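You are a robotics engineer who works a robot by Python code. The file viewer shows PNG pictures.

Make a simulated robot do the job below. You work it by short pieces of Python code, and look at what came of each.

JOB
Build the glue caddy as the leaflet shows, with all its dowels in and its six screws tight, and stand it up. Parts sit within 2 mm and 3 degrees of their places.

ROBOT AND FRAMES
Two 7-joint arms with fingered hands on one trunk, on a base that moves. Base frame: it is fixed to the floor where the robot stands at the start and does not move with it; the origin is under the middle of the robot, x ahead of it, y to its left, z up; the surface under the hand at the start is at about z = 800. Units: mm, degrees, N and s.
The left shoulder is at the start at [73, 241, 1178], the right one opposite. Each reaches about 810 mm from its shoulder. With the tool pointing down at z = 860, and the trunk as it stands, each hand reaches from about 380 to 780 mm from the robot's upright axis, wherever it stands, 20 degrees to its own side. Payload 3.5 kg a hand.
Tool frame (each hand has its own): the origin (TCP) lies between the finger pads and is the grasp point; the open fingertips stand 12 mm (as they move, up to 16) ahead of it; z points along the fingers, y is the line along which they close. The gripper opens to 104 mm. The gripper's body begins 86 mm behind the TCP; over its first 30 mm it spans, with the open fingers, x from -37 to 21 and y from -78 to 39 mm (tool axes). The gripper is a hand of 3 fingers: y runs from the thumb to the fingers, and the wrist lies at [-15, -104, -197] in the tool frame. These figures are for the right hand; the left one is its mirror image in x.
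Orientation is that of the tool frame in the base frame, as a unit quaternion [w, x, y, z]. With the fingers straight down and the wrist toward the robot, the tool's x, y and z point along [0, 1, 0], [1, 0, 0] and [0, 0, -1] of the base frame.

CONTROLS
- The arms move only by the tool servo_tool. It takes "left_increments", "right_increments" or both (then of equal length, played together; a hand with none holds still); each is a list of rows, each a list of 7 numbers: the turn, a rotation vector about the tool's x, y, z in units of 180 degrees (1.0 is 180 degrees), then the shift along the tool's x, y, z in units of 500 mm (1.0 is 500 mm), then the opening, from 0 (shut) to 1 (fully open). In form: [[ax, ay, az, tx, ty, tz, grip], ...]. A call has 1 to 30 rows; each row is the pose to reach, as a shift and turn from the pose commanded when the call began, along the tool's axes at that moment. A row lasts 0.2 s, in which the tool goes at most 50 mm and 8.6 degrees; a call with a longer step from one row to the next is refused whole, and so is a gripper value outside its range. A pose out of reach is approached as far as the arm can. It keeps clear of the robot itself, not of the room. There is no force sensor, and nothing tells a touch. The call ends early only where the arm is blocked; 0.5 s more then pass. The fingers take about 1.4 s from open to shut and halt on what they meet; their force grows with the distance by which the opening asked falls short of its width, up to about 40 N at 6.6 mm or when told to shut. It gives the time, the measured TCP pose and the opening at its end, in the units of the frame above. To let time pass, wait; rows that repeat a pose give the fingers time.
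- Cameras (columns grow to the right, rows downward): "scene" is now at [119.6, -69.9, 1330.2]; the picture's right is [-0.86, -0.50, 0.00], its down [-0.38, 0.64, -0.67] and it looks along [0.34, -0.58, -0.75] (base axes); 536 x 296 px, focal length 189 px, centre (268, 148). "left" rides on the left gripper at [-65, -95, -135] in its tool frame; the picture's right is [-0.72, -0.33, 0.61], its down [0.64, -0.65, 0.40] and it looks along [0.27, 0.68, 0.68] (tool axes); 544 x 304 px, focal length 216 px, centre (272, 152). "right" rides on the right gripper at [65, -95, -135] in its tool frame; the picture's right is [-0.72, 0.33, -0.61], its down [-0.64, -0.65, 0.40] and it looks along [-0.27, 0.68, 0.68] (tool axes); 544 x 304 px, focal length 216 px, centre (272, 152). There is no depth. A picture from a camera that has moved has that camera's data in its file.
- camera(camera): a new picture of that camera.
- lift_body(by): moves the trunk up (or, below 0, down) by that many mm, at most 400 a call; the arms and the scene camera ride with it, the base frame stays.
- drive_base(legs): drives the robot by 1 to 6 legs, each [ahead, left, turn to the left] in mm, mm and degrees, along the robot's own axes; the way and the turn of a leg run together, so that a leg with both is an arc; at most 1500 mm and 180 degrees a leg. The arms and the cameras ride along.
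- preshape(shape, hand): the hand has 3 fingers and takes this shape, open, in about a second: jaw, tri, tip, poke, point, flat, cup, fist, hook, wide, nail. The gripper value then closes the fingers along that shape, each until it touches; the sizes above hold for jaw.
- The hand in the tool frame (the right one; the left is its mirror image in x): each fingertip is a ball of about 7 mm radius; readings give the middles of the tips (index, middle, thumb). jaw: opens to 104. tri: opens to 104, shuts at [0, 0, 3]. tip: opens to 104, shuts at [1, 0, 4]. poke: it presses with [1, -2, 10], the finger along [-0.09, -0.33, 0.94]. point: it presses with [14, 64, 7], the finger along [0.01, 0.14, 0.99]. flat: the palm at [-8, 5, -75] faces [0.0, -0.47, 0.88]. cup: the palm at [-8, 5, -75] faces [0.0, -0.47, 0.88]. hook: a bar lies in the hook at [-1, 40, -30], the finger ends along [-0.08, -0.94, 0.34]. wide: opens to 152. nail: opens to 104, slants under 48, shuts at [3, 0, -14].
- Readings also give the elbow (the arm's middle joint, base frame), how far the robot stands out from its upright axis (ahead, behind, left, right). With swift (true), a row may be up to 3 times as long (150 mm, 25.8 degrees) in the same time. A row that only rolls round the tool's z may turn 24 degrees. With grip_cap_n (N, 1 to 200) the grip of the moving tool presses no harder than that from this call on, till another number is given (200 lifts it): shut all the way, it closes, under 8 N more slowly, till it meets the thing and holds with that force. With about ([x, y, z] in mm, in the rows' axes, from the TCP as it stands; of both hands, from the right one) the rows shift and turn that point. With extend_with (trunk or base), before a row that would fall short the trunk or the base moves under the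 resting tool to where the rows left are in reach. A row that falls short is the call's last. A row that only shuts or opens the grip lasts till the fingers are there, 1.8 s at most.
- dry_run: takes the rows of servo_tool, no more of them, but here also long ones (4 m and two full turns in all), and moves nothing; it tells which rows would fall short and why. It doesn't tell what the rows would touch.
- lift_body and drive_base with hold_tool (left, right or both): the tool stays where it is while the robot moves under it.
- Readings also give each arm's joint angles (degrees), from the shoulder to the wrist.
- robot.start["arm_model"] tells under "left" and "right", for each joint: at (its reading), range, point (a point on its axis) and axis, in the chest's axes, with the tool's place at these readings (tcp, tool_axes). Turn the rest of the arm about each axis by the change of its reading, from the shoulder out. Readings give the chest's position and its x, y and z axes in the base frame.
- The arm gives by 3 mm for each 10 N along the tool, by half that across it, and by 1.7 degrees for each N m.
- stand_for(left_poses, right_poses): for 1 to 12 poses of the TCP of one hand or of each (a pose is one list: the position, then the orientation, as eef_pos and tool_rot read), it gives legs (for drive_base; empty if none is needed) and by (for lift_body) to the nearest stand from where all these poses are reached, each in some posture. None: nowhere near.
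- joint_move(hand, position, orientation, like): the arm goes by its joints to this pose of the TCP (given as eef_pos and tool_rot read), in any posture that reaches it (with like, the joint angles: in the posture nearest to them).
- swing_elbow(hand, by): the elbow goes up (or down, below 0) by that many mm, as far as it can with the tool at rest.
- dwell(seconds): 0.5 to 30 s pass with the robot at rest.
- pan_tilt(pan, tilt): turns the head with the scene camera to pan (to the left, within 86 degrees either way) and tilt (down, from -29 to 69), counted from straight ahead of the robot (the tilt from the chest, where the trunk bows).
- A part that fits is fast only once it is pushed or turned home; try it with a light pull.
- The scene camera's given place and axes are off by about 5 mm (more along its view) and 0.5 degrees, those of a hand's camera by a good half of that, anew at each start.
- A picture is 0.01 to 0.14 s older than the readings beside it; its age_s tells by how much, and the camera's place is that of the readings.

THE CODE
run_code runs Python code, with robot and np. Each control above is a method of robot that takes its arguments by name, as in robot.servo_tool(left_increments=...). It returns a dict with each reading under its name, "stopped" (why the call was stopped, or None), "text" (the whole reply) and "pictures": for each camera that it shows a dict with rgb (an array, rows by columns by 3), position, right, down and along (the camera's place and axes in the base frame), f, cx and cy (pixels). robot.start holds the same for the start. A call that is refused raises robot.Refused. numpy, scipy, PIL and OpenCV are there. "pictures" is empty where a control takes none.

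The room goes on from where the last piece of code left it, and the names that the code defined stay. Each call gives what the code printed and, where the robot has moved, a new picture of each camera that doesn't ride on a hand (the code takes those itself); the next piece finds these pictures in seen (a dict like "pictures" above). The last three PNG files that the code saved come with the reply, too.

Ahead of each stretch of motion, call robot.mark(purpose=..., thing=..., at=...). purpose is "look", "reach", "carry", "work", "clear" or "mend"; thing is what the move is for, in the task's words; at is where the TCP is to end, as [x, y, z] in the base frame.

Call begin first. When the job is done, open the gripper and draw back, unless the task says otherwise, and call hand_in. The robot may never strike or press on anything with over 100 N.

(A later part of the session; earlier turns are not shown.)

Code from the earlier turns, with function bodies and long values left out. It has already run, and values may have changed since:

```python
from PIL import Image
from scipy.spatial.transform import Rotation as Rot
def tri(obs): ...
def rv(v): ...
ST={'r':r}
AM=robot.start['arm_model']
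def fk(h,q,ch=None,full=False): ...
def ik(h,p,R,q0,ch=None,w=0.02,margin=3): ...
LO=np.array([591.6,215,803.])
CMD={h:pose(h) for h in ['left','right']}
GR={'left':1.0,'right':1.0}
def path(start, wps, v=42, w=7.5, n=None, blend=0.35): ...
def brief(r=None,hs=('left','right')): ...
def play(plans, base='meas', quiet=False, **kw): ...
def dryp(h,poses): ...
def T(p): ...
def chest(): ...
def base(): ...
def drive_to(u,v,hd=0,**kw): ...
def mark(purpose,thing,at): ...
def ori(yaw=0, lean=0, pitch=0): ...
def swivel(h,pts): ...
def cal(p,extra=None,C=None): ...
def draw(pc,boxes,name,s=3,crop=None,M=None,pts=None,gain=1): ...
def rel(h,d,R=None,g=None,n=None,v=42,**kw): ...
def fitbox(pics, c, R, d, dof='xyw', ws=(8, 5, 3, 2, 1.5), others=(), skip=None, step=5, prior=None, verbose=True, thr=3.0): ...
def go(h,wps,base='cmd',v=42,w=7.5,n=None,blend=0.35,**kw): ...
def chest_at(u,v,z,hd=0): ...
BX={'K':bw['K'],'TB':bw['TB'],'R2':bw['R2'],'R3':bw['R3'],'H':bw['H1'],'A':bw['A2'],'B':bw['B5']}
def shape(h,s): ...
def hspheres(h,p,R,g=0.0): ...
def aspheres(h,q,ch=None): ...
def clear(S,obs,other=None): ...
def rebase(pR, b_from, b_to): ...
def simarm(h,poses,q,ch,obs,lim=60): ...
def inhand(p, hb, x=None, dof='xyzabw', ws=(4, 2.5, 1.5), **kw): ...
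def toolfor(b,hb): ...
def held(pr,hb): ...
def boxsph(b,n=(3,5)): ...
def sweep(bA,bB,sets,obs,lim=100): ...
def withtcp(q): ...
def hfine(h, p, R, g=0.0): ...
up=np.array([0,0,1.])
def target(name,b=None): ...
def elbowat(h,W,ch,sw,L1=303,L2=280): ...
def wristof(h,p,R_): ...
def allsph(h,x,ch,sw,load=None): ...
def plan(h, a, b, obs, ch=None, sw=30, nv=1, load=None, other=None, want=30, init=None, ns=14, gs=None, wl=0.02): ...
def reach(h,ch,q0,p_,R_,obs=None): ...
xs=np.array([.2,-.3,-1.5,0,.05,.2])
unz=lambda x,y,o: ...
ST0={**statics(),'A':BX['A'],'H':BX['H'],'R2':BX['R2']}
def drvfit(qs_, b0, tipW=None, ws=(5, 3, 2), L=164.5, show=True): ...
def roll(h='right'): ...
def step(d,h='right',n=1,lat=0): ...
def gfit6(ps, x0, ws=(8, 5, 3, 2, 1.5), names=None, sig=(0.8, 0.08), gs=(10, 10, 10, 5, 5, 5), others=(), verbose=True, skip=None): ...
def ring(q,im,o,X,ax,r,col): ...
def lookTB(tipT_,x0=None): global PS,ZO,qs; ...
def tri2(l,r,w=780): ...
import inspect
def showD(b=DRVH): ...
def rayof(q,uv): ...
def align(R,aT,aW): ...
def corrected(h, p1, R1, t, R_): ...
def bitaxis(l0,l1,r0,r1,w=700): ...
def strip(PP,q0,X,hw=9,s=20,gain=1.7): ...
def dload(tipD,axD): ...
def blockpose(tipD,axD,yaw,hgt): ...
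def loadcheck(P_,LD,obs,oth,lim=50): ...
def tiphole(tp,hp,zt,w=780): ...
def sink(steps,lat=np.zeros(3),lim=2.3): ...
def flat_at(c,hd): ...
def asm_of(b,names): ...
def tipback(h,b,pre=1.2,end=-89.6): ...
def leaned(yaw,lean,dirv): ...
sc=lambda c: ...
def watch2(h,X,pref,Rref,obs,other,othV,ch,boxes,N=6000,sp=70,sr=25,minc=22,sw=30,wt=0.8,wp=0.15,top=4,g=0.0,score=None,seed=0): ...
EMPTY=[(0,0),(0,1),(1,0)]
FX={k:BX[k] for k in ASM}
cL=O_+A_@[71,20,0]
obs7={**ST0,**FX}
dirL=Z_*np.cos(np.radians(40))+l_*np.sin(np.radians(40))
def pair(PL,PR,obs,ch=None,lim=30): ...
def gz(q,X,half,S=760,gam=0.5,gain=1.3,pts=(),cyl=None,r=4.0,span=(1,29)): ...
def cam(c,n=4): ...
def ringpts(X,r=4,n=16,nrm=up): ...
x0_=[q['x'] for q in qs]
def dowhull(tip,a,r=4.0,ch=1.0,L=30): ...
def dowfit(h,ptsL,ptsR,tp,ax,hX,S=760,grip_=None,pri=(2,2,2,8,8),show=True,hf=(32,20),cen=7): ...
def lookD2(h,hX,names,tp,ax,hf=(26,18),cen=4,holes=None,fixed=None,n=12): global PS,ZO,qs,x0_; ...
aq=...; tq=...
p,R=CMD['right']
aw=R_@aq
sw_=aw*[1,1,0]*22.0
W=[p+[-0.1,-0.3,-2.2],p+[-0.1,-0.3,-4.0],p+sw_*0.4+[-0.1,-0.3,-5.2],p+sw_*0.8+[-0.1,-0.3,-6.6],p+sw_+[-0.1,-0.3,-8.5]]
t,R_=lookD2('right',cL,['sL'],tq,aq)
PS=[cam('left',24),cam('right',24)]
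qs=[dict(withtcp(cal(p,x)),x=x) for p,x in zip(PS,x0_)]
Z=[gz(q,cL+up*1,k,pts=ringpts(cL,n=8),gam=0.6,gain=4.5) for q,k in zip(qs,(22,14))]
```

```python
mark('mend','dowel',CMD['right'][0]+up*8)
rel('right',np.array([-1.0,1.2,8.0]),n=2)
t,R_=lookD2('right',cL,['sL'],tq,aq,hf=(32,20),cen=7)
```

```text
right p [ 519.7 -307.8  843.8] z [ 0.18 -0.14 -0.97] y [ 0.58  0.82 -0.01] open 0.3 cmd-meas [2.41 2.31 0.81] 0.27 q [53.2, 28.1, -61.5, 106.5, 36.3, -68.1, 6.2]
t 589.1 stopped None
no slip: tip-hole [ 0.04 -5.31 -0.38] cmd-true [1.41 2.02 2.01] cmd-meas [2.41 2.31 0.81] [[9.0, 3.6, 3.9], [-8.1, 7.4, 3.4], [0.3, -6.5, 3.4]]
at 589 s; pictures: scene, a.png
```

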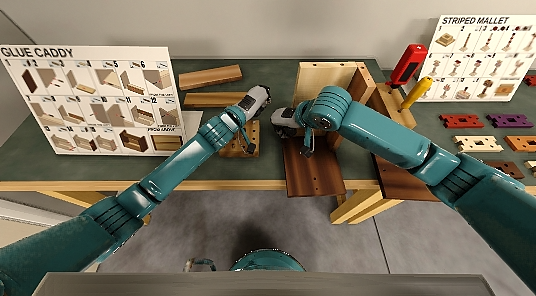

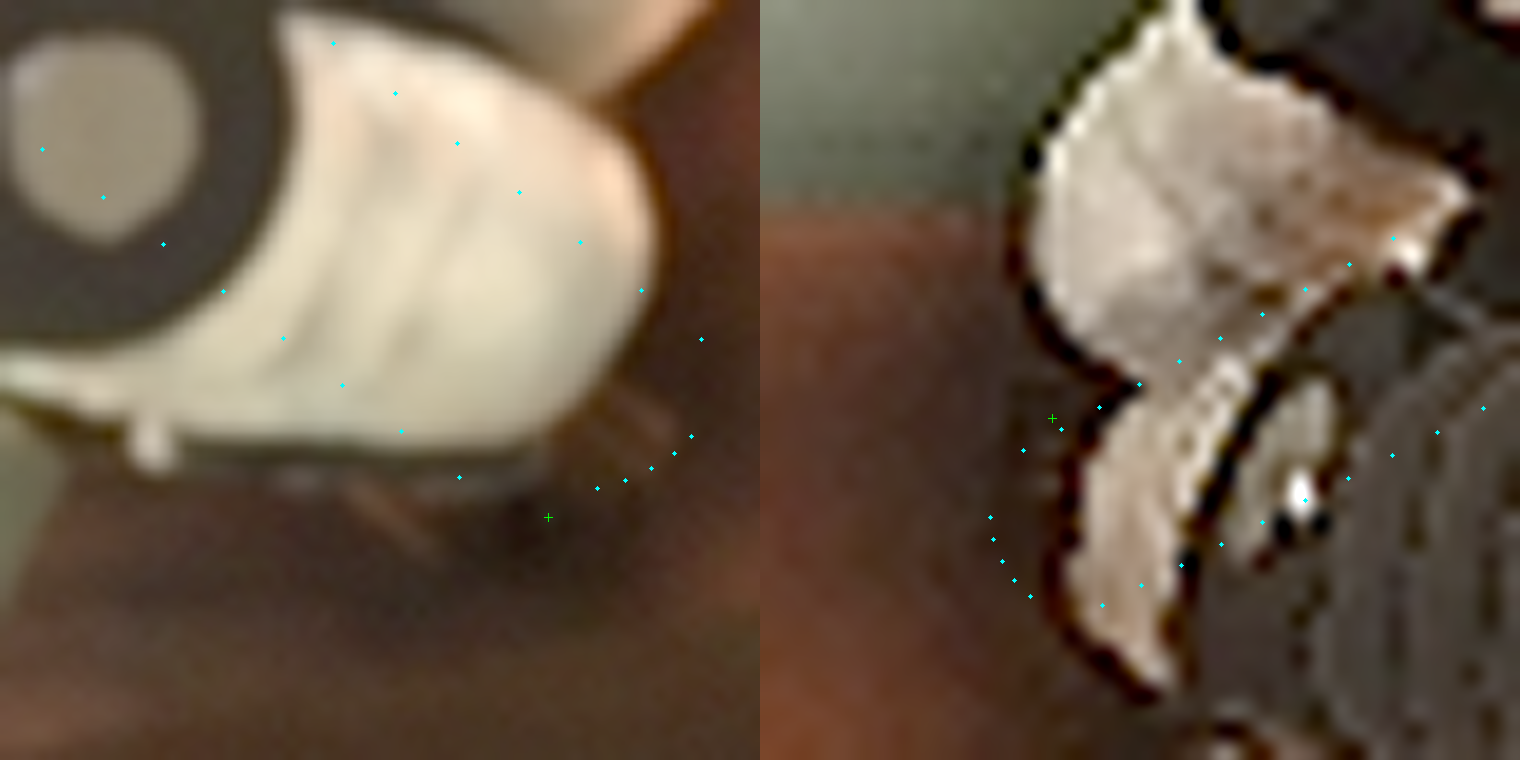

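```python
mark('work','dowel',W[-1])
go('right',[(W[-1]+[0,0.3,-1.5],R,0)],n=2)
print(ST['r']['right_fingertips'])
p,R=CMD['right']; RI_=R
play({'right':[(p+dirL*0.8,R,0.12)]},'cmd')
PS=[cam('left',16),cam('right',16)]; qs=[dict(withtcp(cal(p_,x)),x=x) for p_,x in zip(PS,x0_)]
Z=[gz(q,cL+up*12,k,pts=[cL],gam=0.55,gain=2.0,cyl=(cL-up*4,-up)) for q,k in zip(qs,(55,32))]; Image.fromarray(np.hstack([z[0] for z in Z])).save('a.png')
```

```text
right p [ 522.01 -306.56  838.1 ] z [ 0.18 -0.13 -0.97] y [ 0.57  0.82 -0.01] open 0.3 cmd-meas [ 1.11  0.17 -2.99] 0.27 q [52.7, 28.0, -61.7, 105.6, 35.8, -66.7, 5.8]
t 589.8 stopped None
[[9.0, 3.6, 3.9], [-8.3, 5.9, 3.5], [0.3, -6.5, 3.4]]
right p [ 521.4  -305.84  836.  ] z [ 0.18 -0.14 -0.97] y [ 0.57  0.82 -0.01] open 14.2 cmd-meas [ 1.08 -0.07 -0.89] 0.11 q [52.5, 27.9, -61.8, 105.3, 35.5, -66.7, 5.8]
t 590.8 stopped None
at 591 s; pictures: scene, a.png
```

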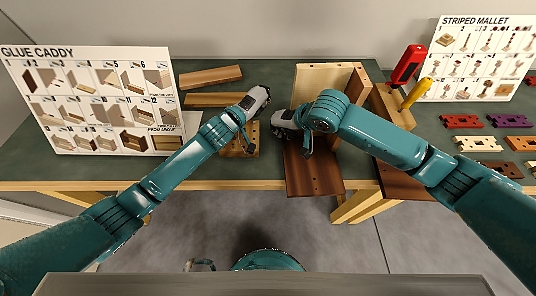

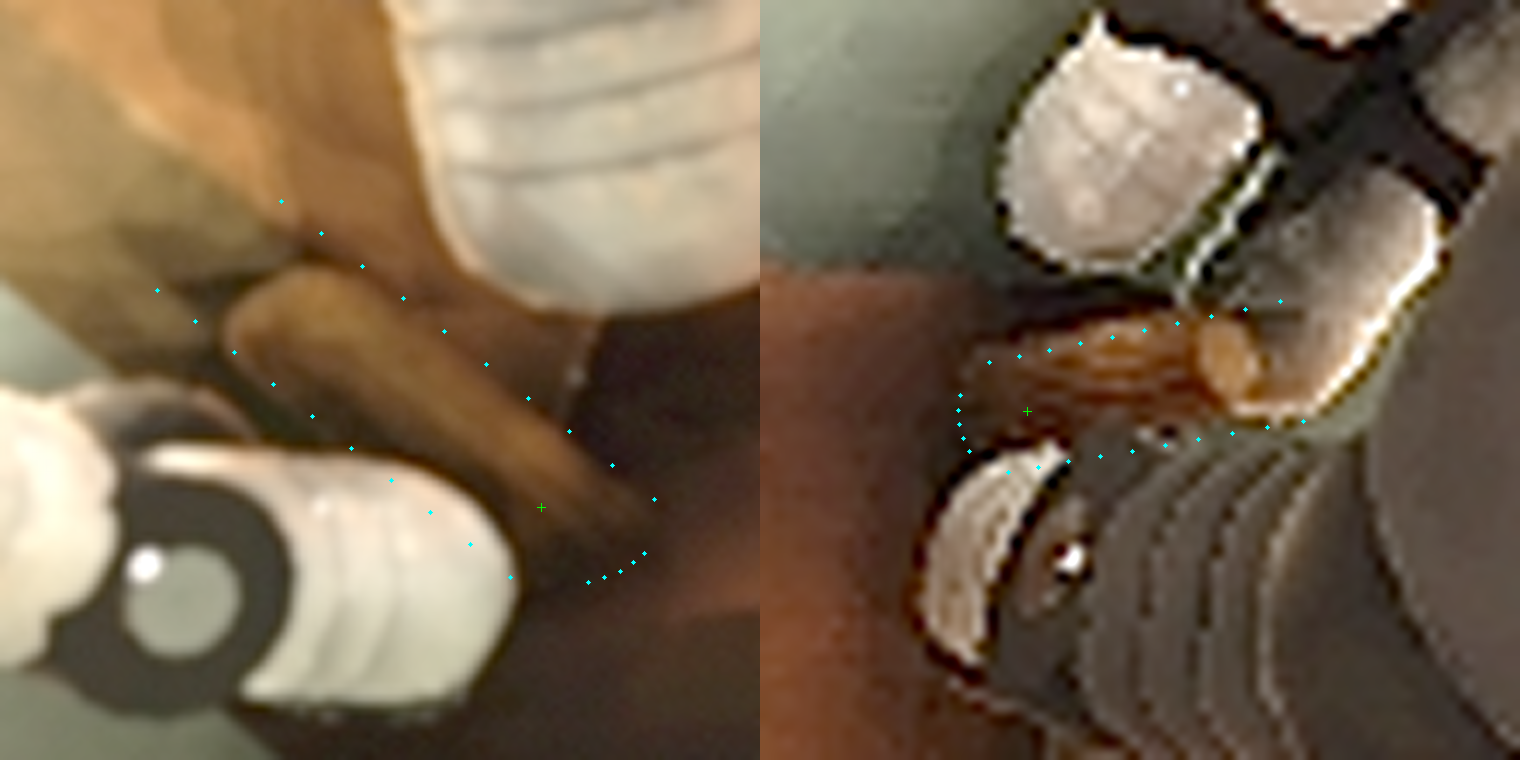

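```python
ZO=[z[1] for z in Z]
X,e=tri([(qs[0],*unz(272,305,ZO[0])),(qs[1],*unz(1229-760,357,ZO[1]))]); print((X-cL).round(2),e)
Z=[gz(q,cL+up*12,k,pts=ringpts(cL+up*18,r=3)+ringpts(cL+up*21,r=3,n=6),gam=0.55,gain=2.0) for q,k in zip(qs,(55,32))]; Image.fromarray(np.hstack([z[0] for z in Z])).save('a.png')
```

```text
[-0.19  1.02 20.08] [array([0.8, 0.1]), array([ 0.3, -0.1])]
at 591 s; pictures: a.png
```

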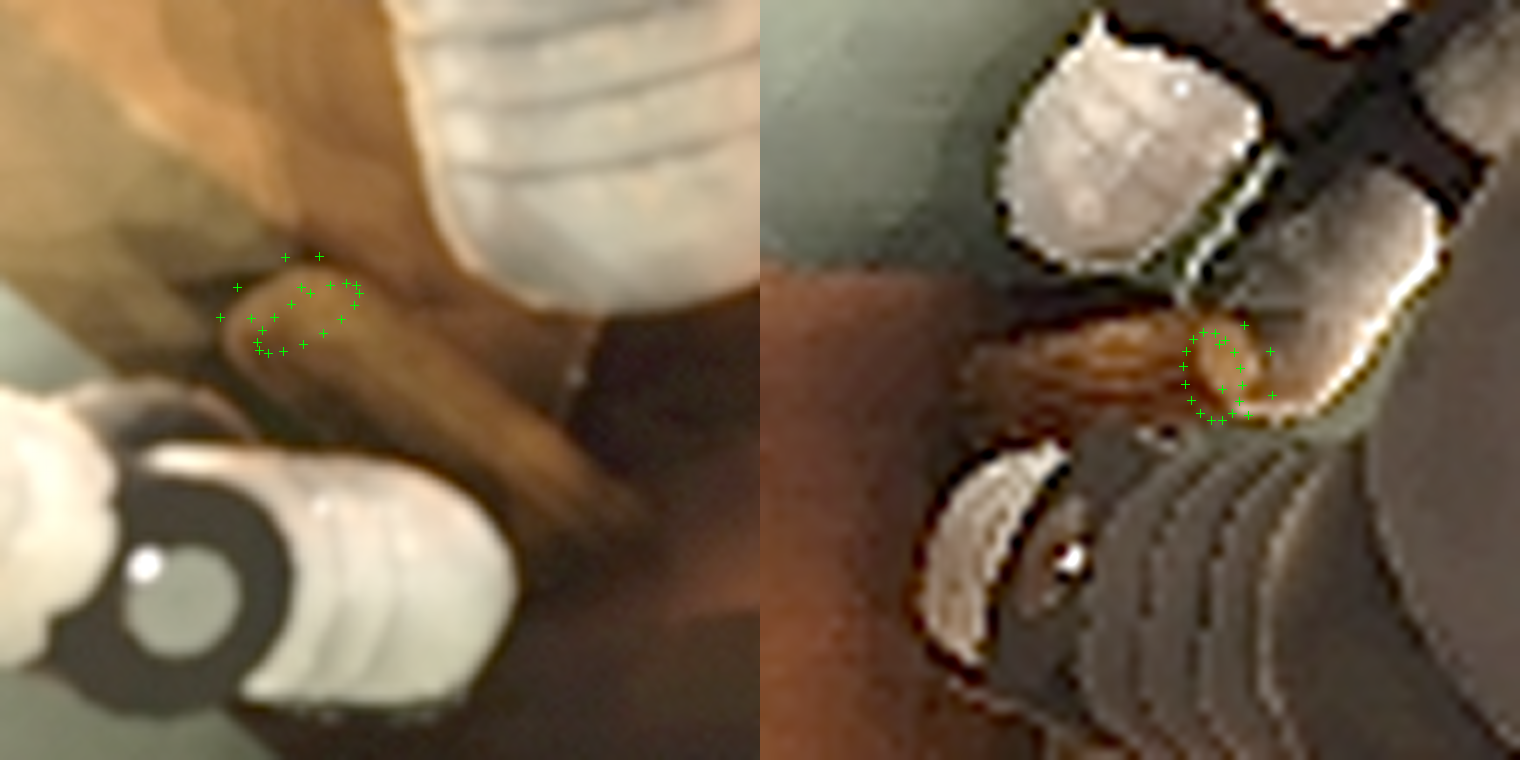

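```python
EMPTY.append((2,0))
b2=BX['R2']; lam=12
Rp=ori(16.2,lam,0); pp=b2[0]+up*1.0+Rp[:,2]*-3.5
hb=(Rp.T@(b2[0]-pp),Rp.T@b2[1],b2[2]); print(hb[0].round(1))
tg=target('R2'); 
# the rail's far side stays far; its left end goes down
flip=lambda b:(b[0],b[1]@rv([180,0,0]),b[2])
for nm,tt in (('tg',tg),('flip',flip(tg))):
    pT,RT_=toolfor(tt,hb); print(nm,pT.round(0),RT_[:,2].round(2),RT_[:,1].round(2))
obsP={k:v for k,v in obs7.items() if k!='R2'}
ql=np.array(ST['r']['left_joint angles'])
for b_ in [(40,-390,-35),(70,-400,-25),(60,-400,-30),(80,-380,-30),(90,-420,-20),(50,-360,-40)]:
    print(b_); q=reach('left',chest_at(b_[0],b_[1],1186,b_[2]),ql,pp,Rp,obsP)
print({k:v for k,v in ST['r'].items() if 'stand' in k or 'out' in k})
```

```text
[-0.2 -0.   4.5]
tg [ 505. -310.  942.] [-0.05  0.98  0.21] [1.   0.05 0.  ]
flip [ 505. -301.  944.] [ 0.05 -0.98 -0.21] [1.   0.05 0.  ]
(40, -390, -35)
  q [ 40.  56.  -9.  40.  28. -53.  21.] jm 38 err 0.0 elbow [ 471.  -94. 1053.] {'leaflet': 16}
(70, -400, -25)
  q [ 49.  48. -18.  45.  23. -56.  23.] jm 43 err 0.0 elbow [ 468.  -79. 1043.] {'leaflet': 9}
(60, -400, -30)
  q [ 42.  54. -13.  45.  26. -55.  23.] jm 43 err 0.0 elbow [ 469.  -82. 1046.] {'leaflet': 10}
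(80, -380, -30)
  q [ 33.  55.  -9.  59.  25. -61.  30.] jm 54 err 0.0 elbow [ 468.  -45. 1033.] {'leaflet': -10}
(90, -420, -20)
  q [ 52.  45. -22.  45.  23. -56.  22.] jm 43 err 0.0 elbow [ 468.  -82. 1042.] {'leaflet': 10}
(50, -360, -40)
  q [ 19.  61.   4.  56.  30. -58.  30.] jm 54 err 0.0 elbow [ 469.  -52. 1047.] {'leaflet': -5}
{"right joints allow a turn about the tool's z of": [80.0, -170.0], 'stands out': [623.0, 240.0, 381.0, 429.0]}
at 591 s; pictures: none, as the robot has not moved
```

```python
print(ST0['leaflet'][0].round(0),ST0['leaflet'][1].round(2),T(LO))
def armclear(h,p,R_,ch,obs,sws=(10,25,40,55,70)):
    o=[]
    for sw in sws:
        S,d=allsph(h,(p,R_,0.9),ch,sw); W_=wristof(h,p,R_); E,Sh,_=elbowat(h,W_,ch,sw); S=np.vstack([S[12:13],S[15:],[[*(E+(Sh-E)*k),60] for k in (0.25,0.5,0.75)]])
        c=clear(S,obs); k=min(c,key=c.get); o.append((sw,k,round(c[k])))
    print('  d',round(d),o)
for lam in (12,18):
  Rp=ori(16.2,lam,0)
  for b_ in [(50,-440,-30),(70,-450,-25),(80,-470,-25),(60,-430,-35),(100,-480,-20)]:
    ch=chest_at(b_[0],b_[1],1186,b_[2]); print(lam,b_); q=reach('left',ch,ql,pp,Rp,obsP); armclear('left',pp,Rp,ch,obsP)
lam=14; Rp=ori(16.2,lam,0); pp=b2[0]+up*1.0+Rp[:,2]*-3.5; hb=(Rp.T@(b2[0]-pp),Rp.T@b2[1],b2[2]); tg=flip(target('R2')); pT,RT_=toolfor(tg,hb)
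qL=np.array([50,20,-35,97,54,-52,62.])
for b_ in [(-52,-380,0),(-52,-340,0),(-20,-380,-5),(-20,-400,-10),(0,-420,-15)]:
    ch=chest_at(b_[0],b_[1],1186,b_[2]); print(b_); q=reach('left',ch,qL,pT,RT_,obsP)
```

```text
[543. 202. 935.] [[-0.02  0.48 -0.88]
 [-1.   -0.01  0.02]
 [ 0.    0.88  0.48]] [470.91 417.68 803.  ]
12 (50, -440, -30)
  q [ 55.  53. -17.  25.  30. -46.  10.] jm 23 err 0.0 elbow [ 483. -141. 1072.] {'leaflet': 39}
  d 579 [(10, 'leaflet', 49), (25, 'leaflet', 45), (40, 'leaflet', 41), (55, 'leaflet', 38), (70, 'leaflet', 36)]
12 (70, -450, -25)
  q [ 54.  50. -20.  32.  29. -49.  13.] jm 30 err 0.0 elbow [ 477. -126. 1062.] {'leaflet': 31}
  d 574 [(10, 'leaflet', 48), (25, 'leaflet', 42), (40, 'leaflet', 36), (55, 'leaflet', 31), (70, 'leaflet', 27)]
12 (80, -470, -25)
  q [ 51.  53. -19.  34.  32. -48.  12.] jm 32 err 0.0 elbow [ 478. -132. 1061.] {'leaflet': 34}
  d 572 [(10, 'leaflet', 53), (25, 'leaflet', 46), (40, 'leaflet', 40), (55, 'leaflet', 34), (70, 'leaflet', 30)]
12 (60, -430, -35)
  q [ 30.  61.  -5.  44.  35. -51.  19.] jm 42 err 0.0 elbow [ 472. -104. 1057.] {'leaflet': 21}
  d 560 [(10, 'leaflet', 52), (25, 'leaflet', 42), (40, 'leaflet', 32), (55, 'leaflet', 24), (70, 'leaflet', 18)]
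12 (100, -480, -20)
  q [ 53.  50. -23.  38.  31. -50.  13.] jm 36 err 0.0 elbow [ 476. -124. 1056.] {'leaflet': 30}
  d 568 [(10, 'leaflet', 53), (25, 'leaflet', 44), (40, 'leaflet', 37), (55, 'leaflet', 30), (70, 'leaflet', 25)]
18 (50, -440, -30)
  q [ 56.  51. -18.  25.  21. -47.  13.] jm 23 err 0.0 elbow [ 487. -151. 1070.] {'leaflet': 54}
  d 579 [(10, 'leaflet', 65), (25, 'leaflet', 60), (40, 'leaflet', 57), (55, 'leaflet', 53), (70, 'leaflet', 51)]
18 (70, -450, -25)
  q [ 55.  48. -21.  32.  21. -51.  16.] jm 30 err 0.0 elbow [ 481. -136. 1059.] {'leaflet': 47}
  d 574 [(10, 'leaflet', 63), (25, 'leaflet', 57), (40, 'leaflet', 51), (55, 'leaflet', 46), (70, 'leaflet', 42)]
18 (80, -470, -25)
  q [ 52.  51. -20.  35.  23. -50.  15.] jm 33 err 0.0 elbow [ 482. -141. 1057.] {'leaflet': 49}
  d 571 [(10, 'leaflet', 69), (25, 'leaflet', 61), (40, 'leaflet', 55), (55, 'leaflet', 49), (70, 'leaflet', 45)]
18 (60, -430, -35)
  q [ 33.  59.  -6.  44.  26. -54.  21.] jm 42 err 0.0 elbow [ 477. -114. 1052.] {'leaflet': 36}
  d 559 [(10, 'leaflet', 67), (25, 'leaflet', 57), (40, 'leaflet', 47), (55, 'leaflet', 39), (70, 'leaflet', 33)]
18 (100, -480, -20)
  q [ 54.  48. -23.  38.  22. -52.  16.] jm 36 err 0.0 elbow [ 479. -133. 1052.] {'leaflet': 46}
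  d 567 [(10, 'leaflet', 68), (25, 'leaflet', 60), (40, 'leaflet', 52), (55, 'leaflet', 45), (70, 'leaflet', 40)]
(-52, -380, 0)
  q [ 29.  29. -25.  97.  79. -33.  37.] jm 47 err 0.0 elbow [135.  -5. 938.] {}
(-52, -340, 0)
  q [ 31.  26. -30.  97.  70. -30.  45.] jm 47 err 0.0 elbow [146.  18. 935.] {}
(-20, -380, -5)
  q [ 17.  39. -21. 109.  76. -26.  46.] jm 35 err 0.0 elbow [150.  28. 949.] {}
(-20, -400, -10)
  q [  7.  45. -11. 113.  84. -24.  40.] jm 31 err 0.0 elbow [147.  26. 964.] {}
(0, -420, -15)
  q [-12.  45.   6. 119.  93. -24.  32.] jm 25 err 0.0 elbow [140.  13. 974.] {}
at 591 s; pictures: none, as the robot has not moved
```

```python
lam=15; Rp=ori(16.2,lam,0); pp=b2[0]+up*1.2+Rp[:,2]*-3.5; hb=(Rp.T@(b2[0]-pp),Rp.T@b2[1],b2[2])
print({k:round(v,1) for k,v in clear(hfine('left',pp,Rp,0.8),obsP).items() if v<45})
bA=(75,-465,-25); bB=(-52,-380,0); b0=(*base()[0][:2],base()[1]); chA=chest_at(bA[0],bA[1],1186,bA[2]); ch=chest()
trL=rebase((np.array([585,-150,965.]),ori(5,8,12)),bA,b0); trR=rebase((np.array([450,-330,910.]),ori(12,0,42)),(0,0,0),b0); print(trL[0],trR[0])
pr,Rr=CMD['right']; pl,Rl=CMD['left']
r1=(pr-Rr[:,2]*20+dirL*3,Rr,0.14)
VR=plan('right',r1,(*trR,0.14),obs7,nv=2,want=30,init=[(np.array([455,-335,885.]),ori(45,0,20),0.14),(np.array([415,-460,905.]),ori(25,0,35),0.14)])
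VL=plan('left',(pl,Rl,0),(*trL,0),obs7,nv=2,want=30,init=[(np.array([560,-170,930.]),ori(-30,0,30),0),(np.array([400,0,960.]),ori(5,5,20),0)])
PR=path((pr,Rr,0.12),[r1]+VR); PL=path((pl,Rl,0),VL); N=max(len(PL),len(PR)); PR=path((pr,Rr,0.12),[r1]+VR,n=N); PL=path((pl,Rl,0),VL,n=N)
pair(PL,PR,obs7); dryp('left',PL); dryp('right',PR)
q1=simarm('left',PL,np.array(ST['r']['left_joint angles']),ch,obs7); q2=simarm('right',PR,np.array(ST['r']['right_joint angles']),ch,obs7)
sweep(b0,bA,{'left':np.vstack([hspheres('left',*trL,1),aspheres('left',q1,ch)]),'right':np.vstack([hspheres('right',*trR,0.5),aspheres('right',q2,ch)])},obs7)
a=rebase(trL,b0,bA); PL2=path((*a,1),[(pp-Rp[:,2]*75+[-35,-12,0],Rp,1),(pp-Rp[:,2]*28,Rp,1)]); simarm('left',PL2,q1,chA,obsP)
```

```text
{'table': np.float64(0.6)}
[348.85 253.62 965.  ] [ 469.76 -577.4   910.  ]
via [([448.0, -278.0, 876.0], 3), ([402.0, -466.0, 882.0], 5)] viol 0.2
via [([540.0, -165.0, 944.0], 3), ([394.0, 206.0, 965.0], 29)] viol 0.2
apart [40, 58, 75, 97, 128, 167, 215, 270, 333, 397, 462, 474, 472, 471, 471, 471, 472, 472, 472, 473] ikerr 2.8 jm 1 15 {('R', 'B'): (18, 0), ('R', 'F'): (7, 0), ('R', 'R3'): (18, 0)}
every row is in reach
left fingertips at the last pose, as now bent (base frame): [[417.0, 105.0, 958.0], [403.0, 107.0, 1007.0], [408.0, 93.0, 1000.0]]
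every row is in reach
right fingertips at the last pose, as now bent (base frame): [[238.0, -703.0, 917.0], [235.0, -721.0, 916.0], [215.0, -709.0, 897.0]]
 n 20 err 2.8 jm 1 [ 44. 121. -66. 143.  23. -52.  97.] sw 124 elbow [  22.  260. 1300.] {'Kp': (27, 0)}
 n 20 err 0.0 jm 6 [-26.  49.  10. 129.   1. -15.  46.] sw 71 elbow [   3. -724. 1009.] {'table': (52, 0), 'B': (34, 0), 'F': (4, 0), 'R3': (18, 0)}
{('left', 'leaflet'): -19, ('left', 'strut'): 21, ('left', 'Kp'): 91, ('left', 'F'): 64, ('right', 'table'): 75, ('right', 'TB'): 75, ('right', 'yellow'): 83, ('right', 'A'): 57}
 n 9 err 0.0 jm 5 [ 60.  59. -48.  39.  44. -50.  24.] sw 77 elbow [ 478. -114. 1091.] {'table': (44, 8), 'leaflet': (27, 7), 'H': (51, 8), 'F': (58, 0)}
at 591 s; pictures: scene
```

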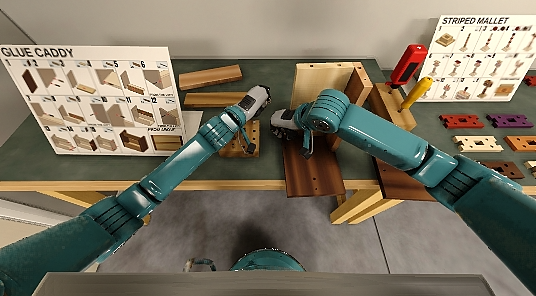

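```python
Ph=(np.array([650,-160,935.]),ori(-5,10,12))
def holdsim(h,P,q,bA_,bB_,obs,g=1.0,z=1186):
    W={}; lo_,hi_=np.array(AM[h]['range']).T; mm=999; em=0
    for f in np.linspace(0,1,15):
        b=np.array(bA_,float)*(1-f)+np.array(bB_,float)*f; ch=chest_at(b[0],b[1],z,b[2]); q,e=ik(h,P[0],P[1],q,ch,margin=1); mm=min(mm,np.minimum(q-lo_,hi_-q).min()); em=max(em,e)
        for k,v in clear(np.vstack([hspheres(h,*P,g),aspheres(h,q,ch)]),obs).items(): W[k]=min(W.get(k,999),round(v))
    pts=fk(h,q,ch,True)[2]; print('hold',q.round(0),'jm',round(mm),'err',round(em,1),'sw',round(swivel(h,pts)),pts[3].round(0),{k:v for k,v in W.items() if v<70}); return q
PL=path((pl,Rl,0),[(pl+[5,45,35],ori(-25,5,25),0),(*Ph,0)],n=len(PR)); PR=path((pr,Rr,0.12),[r1]+VR); PL=path((pl,Rl,0),[(pl+[5,45,35],ori(-25,5,25),0),(*Ph,0)],n=7)
pair(PL,PR,obs7)
q1=simarm('left',PL,np.array(ST['r']['left_joint angles']),ch,obs7); q1=holdsim('left',Ph,q1,b0,bA,obs7)
PL2=path((*Ph,1),[(pp-Rp[:,2]*85+[-45,-20,0],Rp,1),(pp-Rp[:,2]*28,Rp,1)]); q1=simarm('left',PL2,q1,chA,obsP)
print([round(min(clear(hfine('left',*x),obs7).values())) for x in PL2])
Ph2=(np.array([600,-150,975.]),ori(3,-35,0)); PL3=path((pp,Rp,0.8),[(pp+up*60,Rp,0.8),(np.array([700,-140,950.]),ori(8,0,0),0.8),(*Ph2,0.8)]); q1=simarm('left',PL3,q1,chA,obsP)
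for x in PL3[::2]: print({k:round(v) for k,v in clear(boxsph(held(x,hb)),obsP).items() if v<50},end=' ')
q1=holdsim('left',Ph2,q1,bA,bB,obsP)
```

```text
apart [35, 26, 16, 29, 62, 103, 147, 190, 226, 250, 272, 297, 309] ikerr 0.0 jm 30 15 {('R', 'B'): (24, 0), ('R', 'F'): (10, 0), ('R', 'R3'): (20, 0)}
 n 9 err 0.0 jm 30 [ 56.   9. -44.  90.   2. -85.  34.] sw 37 elbow [326.  18. 997.] {'Kp': (27, 0), 'F': (52, 8)}
hold [-18.  47.  37. 130.  30. -75.  25.] jm 14 err 0.0 sw 55 [ 281.  -37. 1001.] {'Kp': 62, 'F': 52}
 n 8 err 0.0 jm 19 [ 51.  49.  -7.  39.  18. -56.  10.] sw 41 elbow [ 477. -138. 1055.] {'table': (44, 7), 'leaflet': (42, 5), 'H': (51, 7), 'F': (56, 0)}
[56, 75, 81, 76, 68, 49, 23, 17]
 n 12 err 0.0 jm 16 [  0.  31.  64. 116.  68. -99.  17.] sw 21 elbow [ 296. -105.  940.] {'table': (40, 0), 'leaflet': (29, 2), 'H': (53, 0)}
{'table': 21, 'H': 38} {} {'strut': 49} {} {} {'Kp': 35} hold [ 53.  19.  -3.  78.  45. -80.  20.] jm 16 err 0.0 sw 15 [ 240.  -44. 1001.] {'leaflet': 48}
at 591 s; pictures: none, as the robot has not moved
```

```python
mark('clear','dowel',trR[0])
play({'left':PL,'right':PR},'cmd',grip_cap_n=200)
mark('reach','left rail',pp)
shape('left','jaw'); shape('right','poke'); GR['right']=0
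drive_to(*bA,hold_tool='left'); brief(ST['r'],('left','right'))
PS=[cam('left',6),cam('scene',6)]
bx={**FX,'K':BX['K'],'R2':BX['R2'],'H':BX['H'],'A':BX['A']}
Image.fromarray(np.vstack([draw(cal(PS[0],np.zeros(6)),bx,None,2.5)[:,:1340],draw(cal(PS[1],xs),bx,None,2.5)])).save('a.png')
print(fk('left',np.array(ST['r']['left_joint angles']),chest(),True)[2][3].round(0))
```

```text
left p [ 649.89 -161.5   936.2 ] z [ 0.22  0.15 -0.96] y [ 0.97 -0.09  0.21] open 0.1 cmd-meas [ 0.11  1.5  -1.2 ] 0.22 q [56.5, 9.6, -44.4, 90.3, 2.9, -85.3, 35.2]
right p [ 468.17 -576.97  910.4 ] z [ 0.65  0.14 -0.74] y [0.73 0.15 0.67] open 15.4 cmd-meas [ 1.59 -0.43 -0.4 ] 0.2 q [-27.5, 51.0, 10.4, 129.2, -5.1, -14.7, 53.2]
t 593.8 stopped None
jaw 95.2 [[-5.1, 51.5, 5.6], [11.0, 55.4, 5.2], [-0.6, -56.5, 1.6]]
poke 0.1 [[1.8, 3.9, 4.1], [-8.8, -2.9, -40.7], [13.5, 1.6, -37.7]]
base T (array([  70.91, -467.85,    0.  ]), -24.6) stopped None
left p [ 646.74 -159.52  936.6 ] z [ 0.22  0.15 -0.96] y [ 0.97 -0.08  0.2 ] open 96.3 cmd-meas [0. 0. 0.] 0.0 q [-26.1, 53.2, 39.5, 130.0, 32.0, -70.8, 31.4]
right p [ 345.62 -955.25  911.3 ] z [ 0.65 -0.14 -0.74] y [ 0.72 -0.16  0.67] open 0.1 cmd-meas [0. 0. 0.] 0.0 q [-27.6, 51.1, 10.5, 129.3, -5.1, -14.8, 53.2]
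t 601.7 stopped None
[ 276.  -21. 1034.]
at 603 s; pictures: scene, a.png
```

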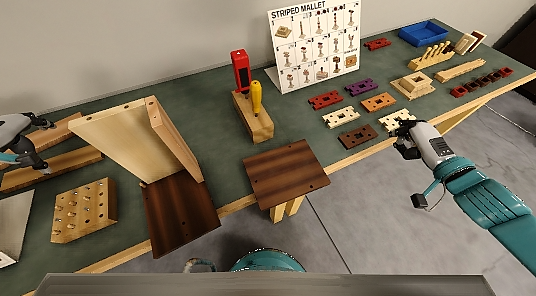

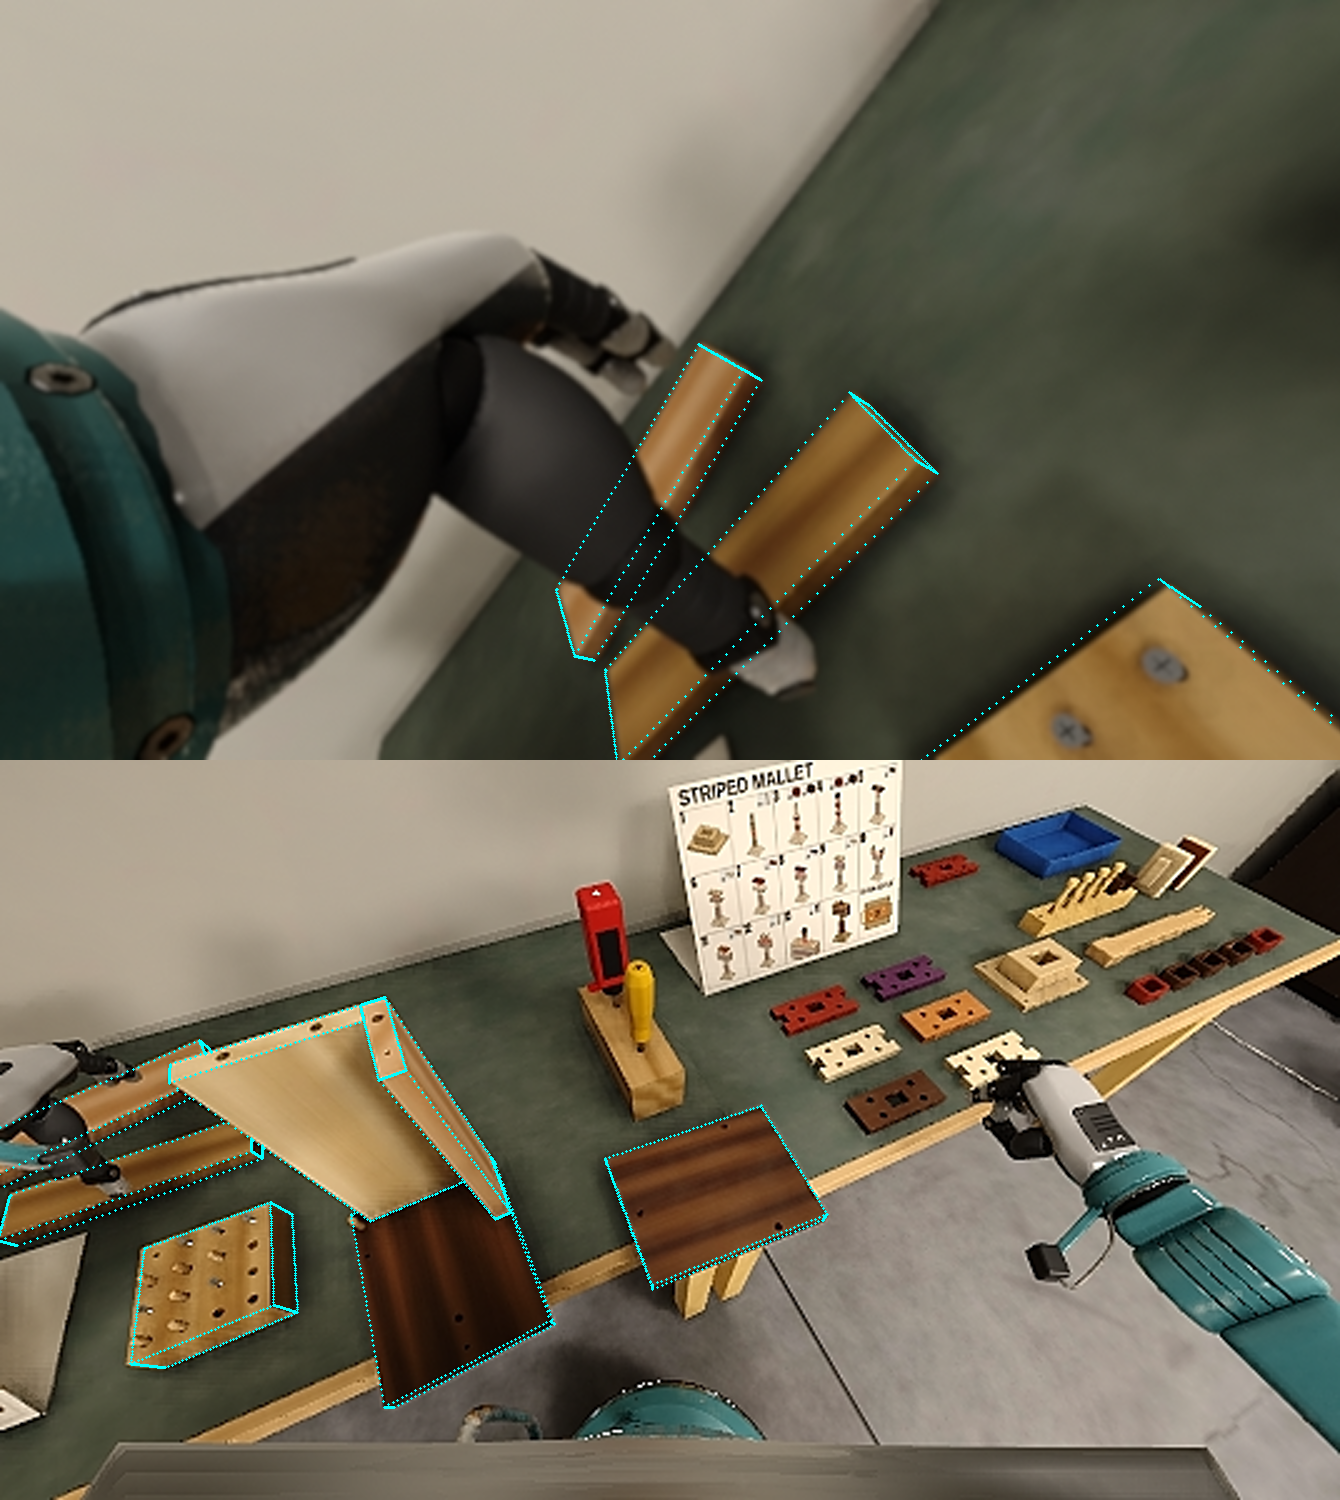

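```python
PL2=path((*CMD['left'],1),[(pp-Rp[:,2]*85+[-45,-20,0],Rp,1),(pp-Rp[:,2]*30,Rp,1)])
q1=np.array(ST['r']['left_joint angles']); ch=chest(); w_=[]
for x in PL2:
    q1,e=ik('left',x[0],x[1],q1,ch,margin=1); w_.append(round(clear(aspheres('left',q1,ch),obsP)['leaflet']))
print(w_,q1.round(0),e); armclear('left',*PL2[-3][:2],ch,obsP); armclear('left',pp,Rp,ch,obsP); dryp('left',PL2)
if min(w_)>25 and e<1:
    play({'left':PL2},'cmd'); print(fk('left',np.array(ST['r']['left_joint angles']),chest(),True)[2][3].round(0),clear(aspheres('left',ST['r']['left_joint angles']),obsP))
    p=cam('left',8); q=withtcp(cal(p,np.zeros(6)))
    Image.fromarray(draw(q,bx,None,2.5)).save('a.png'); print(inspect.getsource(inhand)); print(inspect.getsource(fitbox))
```

```text
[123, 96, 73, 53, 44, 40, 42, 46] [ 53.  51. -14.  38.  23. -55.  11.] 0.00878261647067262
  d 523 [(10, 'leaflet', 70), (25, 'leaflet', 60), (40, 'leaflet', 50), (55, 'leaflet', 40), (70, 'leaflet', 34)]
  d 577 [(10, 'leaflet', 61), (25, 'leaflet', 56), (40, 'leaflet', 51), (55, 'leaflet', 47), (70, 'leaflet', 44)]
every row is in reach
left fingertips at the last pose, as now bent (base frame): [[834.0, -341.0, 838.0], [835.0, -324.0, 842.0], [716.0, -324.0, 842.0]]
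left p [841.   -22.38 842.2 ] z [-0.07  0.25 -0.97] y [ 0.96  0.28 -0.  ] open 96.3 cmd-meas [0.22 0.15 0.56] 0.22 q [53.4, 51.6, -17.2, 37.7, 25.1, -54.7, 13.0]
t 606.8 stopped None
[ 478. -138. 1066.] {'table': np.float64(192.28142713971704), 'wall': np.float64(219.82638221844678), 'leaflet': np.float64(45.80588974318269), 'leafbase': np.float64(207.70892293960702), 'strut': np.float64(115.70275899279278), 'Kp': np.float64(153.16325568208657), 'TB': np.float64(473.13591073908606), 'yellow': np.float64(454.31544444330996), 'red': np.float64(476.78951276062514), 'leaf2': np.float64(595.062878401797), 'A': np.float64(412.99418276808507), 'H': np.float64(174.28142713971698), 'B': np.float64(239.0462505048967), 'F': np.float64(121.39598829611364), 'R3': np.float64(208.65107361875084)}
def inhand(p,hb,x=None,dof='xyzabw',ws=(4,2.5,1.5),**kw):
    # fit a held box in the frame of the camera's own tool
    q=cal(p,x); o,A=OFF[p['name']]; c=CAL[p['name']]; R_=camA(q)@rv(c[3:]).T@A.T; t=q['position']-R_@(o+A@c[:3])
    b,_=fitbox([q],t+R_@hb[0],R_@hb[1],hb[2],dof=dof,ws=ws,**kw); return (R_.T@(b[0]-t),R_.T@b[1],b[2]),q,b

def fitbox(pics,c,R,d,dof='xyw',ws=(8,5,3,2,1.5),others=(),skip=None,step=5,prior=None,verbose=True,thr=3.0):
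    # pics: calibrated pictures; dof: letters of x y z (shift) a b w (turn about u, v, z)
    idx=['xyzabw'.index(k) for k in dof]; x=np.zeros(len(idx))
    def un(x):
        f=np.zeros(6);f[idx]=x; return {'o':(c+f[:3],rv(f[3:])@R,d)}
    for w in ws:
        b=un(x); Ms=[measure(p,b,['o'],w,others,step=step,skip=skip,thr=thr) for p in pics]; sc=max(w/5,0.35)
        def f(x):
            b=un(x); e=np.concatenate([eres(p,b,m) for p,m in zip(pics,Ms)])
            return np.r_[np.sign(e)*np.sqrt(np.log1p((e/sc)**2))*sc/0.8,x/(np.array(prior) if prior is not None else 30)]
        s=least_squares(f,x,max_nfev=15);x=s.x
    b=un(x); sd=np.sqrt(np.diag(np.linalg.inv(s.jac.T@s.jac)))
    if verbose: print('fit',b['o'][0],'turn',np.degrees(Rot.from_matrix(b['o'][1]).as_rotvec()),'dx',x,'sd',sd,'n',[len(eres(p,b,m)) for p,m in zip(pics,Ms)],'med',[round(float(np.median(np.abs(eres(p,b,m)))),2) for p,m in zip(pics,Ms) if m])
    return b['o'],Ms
at 607 s; pictures: scene, a.png
```

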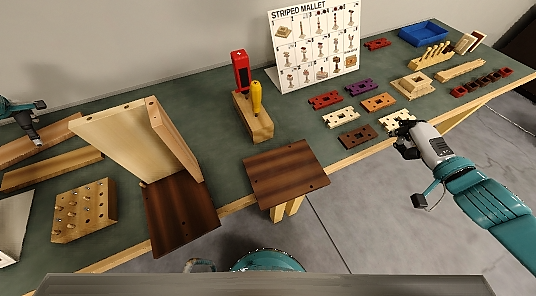

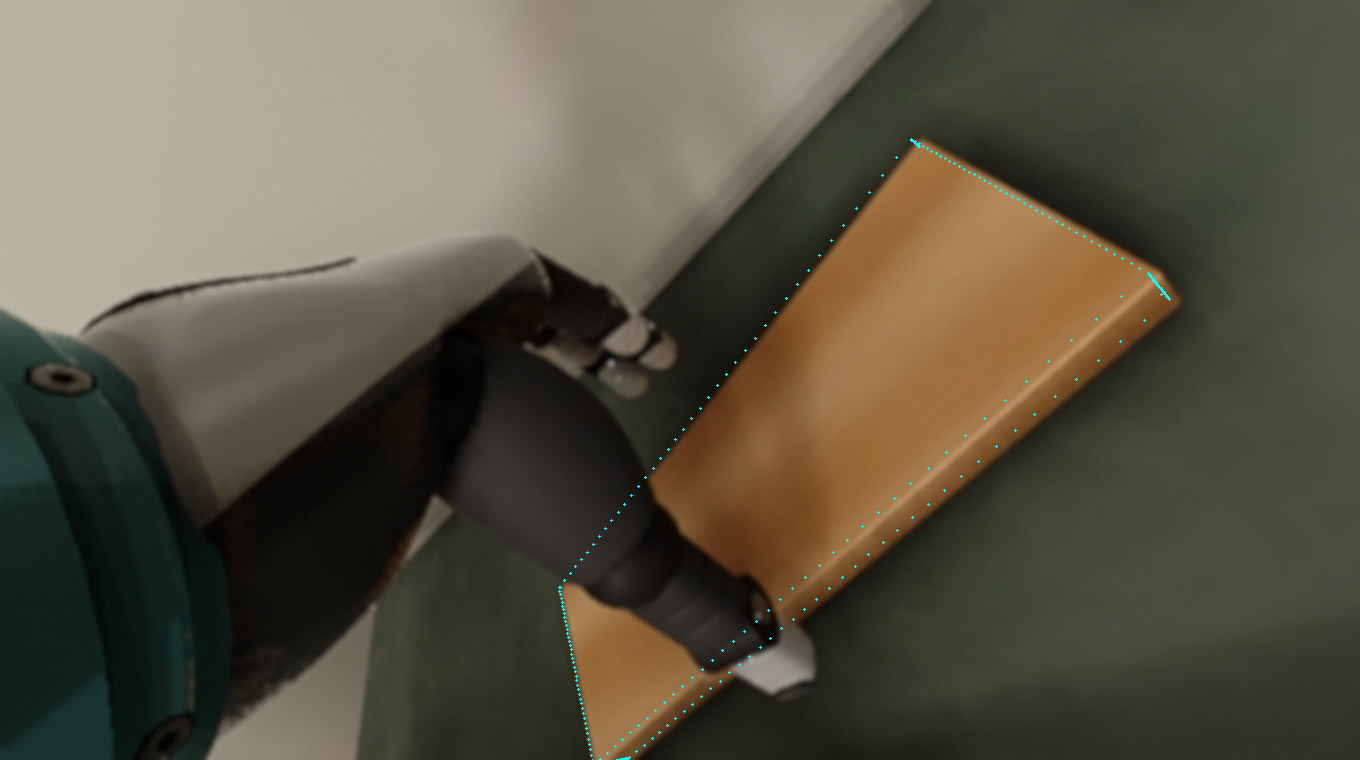

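```python
print(ST['r']['left_fingertips'])
bq,_=fitbox([q],*BX['R2'],dof='xyzw',ws=(6,4,2.5,1.5),prior=[5,5,1.5,3]); t,R_=q['tcp']
print('rail in tool',(R_.T@(bq[0]-t)).round(1),'cmd-true',(CMD['left'][0]-t).round(1))
Image.fromarray(draw(q,{'o':bq},None,2.5)).save('a.png')
```

```text
[[-5.8, 59.6, 3.3], [11.0, 58.9, 3.9], [-0.6, -59.9, 1.3]]
fit [836.93 -15.92 809.29] turn [ 0.    0.   15.98] dx [-1.87 -2.02  0.09 -0.22] sd [0.18 0.09 0.23 0.09] n [141] med [0.19]
rail in tool [ 0.9 -2.1 35.5] cmd-true [-0.6  2.8 -0.6]
at 607 s; pictures: a.png
```

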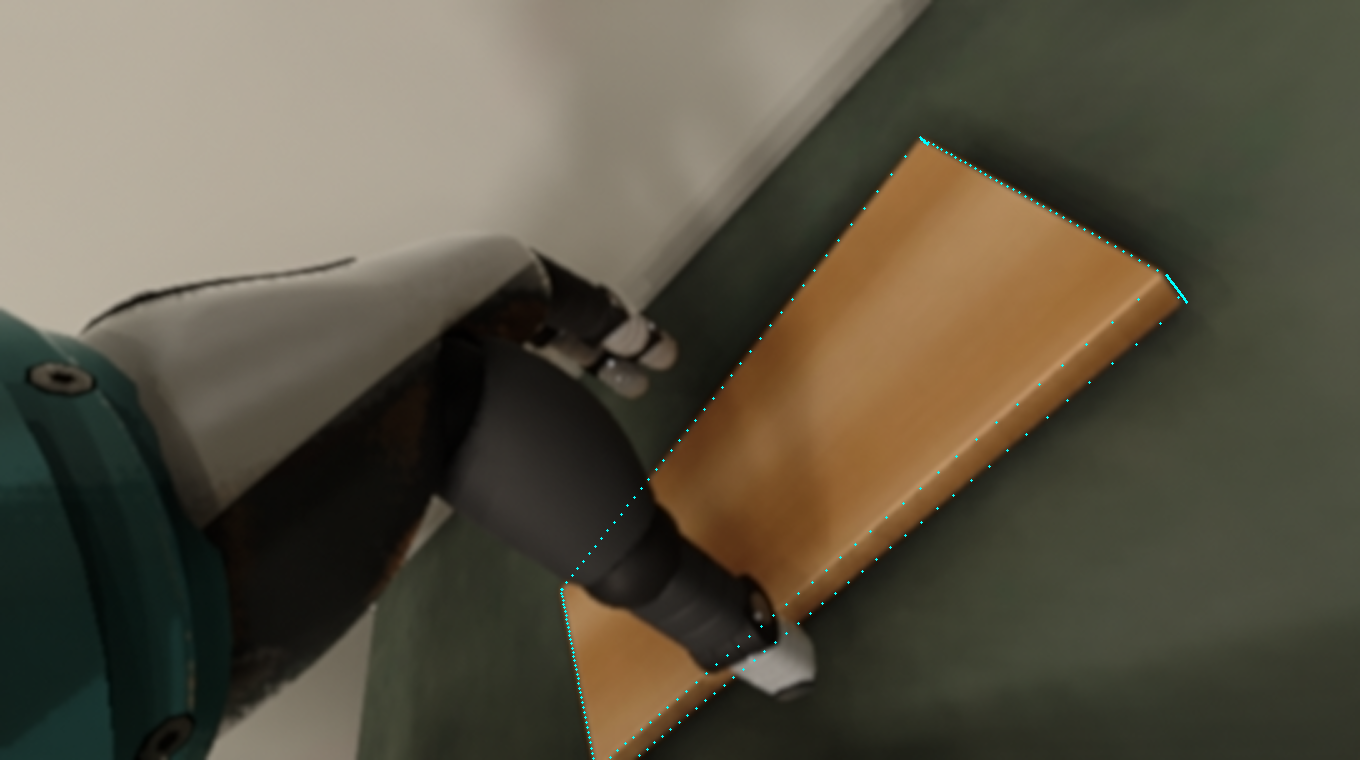

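```python
d=R_@(R_.T@(bq[0]-t)-hb[0]); p,R=CMD['left']
go('left',[(p+d*0.6,R,1.0),(p+d,R,0.92)],n=3)
play({'left':[(p+d,R,0.0)]},'cmd',grip_cap_n=35); print(ST['r']['left_fingertips'])
mark('carry','left rail',toolfor(flip(target('R2')),hb)[0])
rel('left',[-3,-2,40],n=3); print(ST['r']['left_fingertips'])
hb2,q,b_=inhand(cam('left',8),hb); print(hb2[0].round(1),np.degrees(Rot.from_matrix(hb2[1]@hb[1].T).as_rotvec()).round(1))
Image.fromarray(draw(q,{'o':b_},None,2.5)).save('a.png')
```

```text
left p [838.12 -12.66 814.3 ] z [-0.07  0.25 -0.97] y [ 0.96  0.28 -0.  ] open 93.3 cmd-meas [-1.49 -1.31 -1.01] 0.11 q [54.5, 49.6, -17.2, 29.4, 25.1, -47.8, 10.3]
t 610.9 stopped None
left p [837.89 -12.64 814.3 ] z [-0.07  0.25 -0.97] y [ 0.96  0.28 -0.  ] open 72.6 cmd-meas [-1.26 -1.33 -1.01] 0.11 q [54.4, 49.6, -17.1, 29.6, 25.1, -47.9, 10.4]
t 612.4 stopped None
[[-6.4, 44.7, 4.1], [11.3, 44.4, 3.3], [0.0, -43.1, 2.9]]
left p [836.05 -14.77 853.7 ] z [-0.07  0.25 -0.97] y [ 0.96  0.28 -0.  ] open 71.0 cmd-meas [-2.42 -1.2  -0.41] 0.17 q [50.5, 53.8, -15.4, 42.0, 26.4, -56.8, 13.2]
t 613.4 stopped None
[[-6.4, 44.7, 4.1], [11.3, 44.4, 3.3], [-0.4, -43.4, 2.9]]
fit [836.39 -16.23 848.24] turn [-0.47  1.48 16.04] dx [-0.3  -1.18  0.07 -0.72  1.55 -0.23] sd [0.23 0.11 0.27 0.21 0.19 0.12] n [158] med [0.13]
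[-1.3 -0.6  4.3] [ 1.6 -0.3  0.7]
at 613 s; pictures: scene, a.png
```

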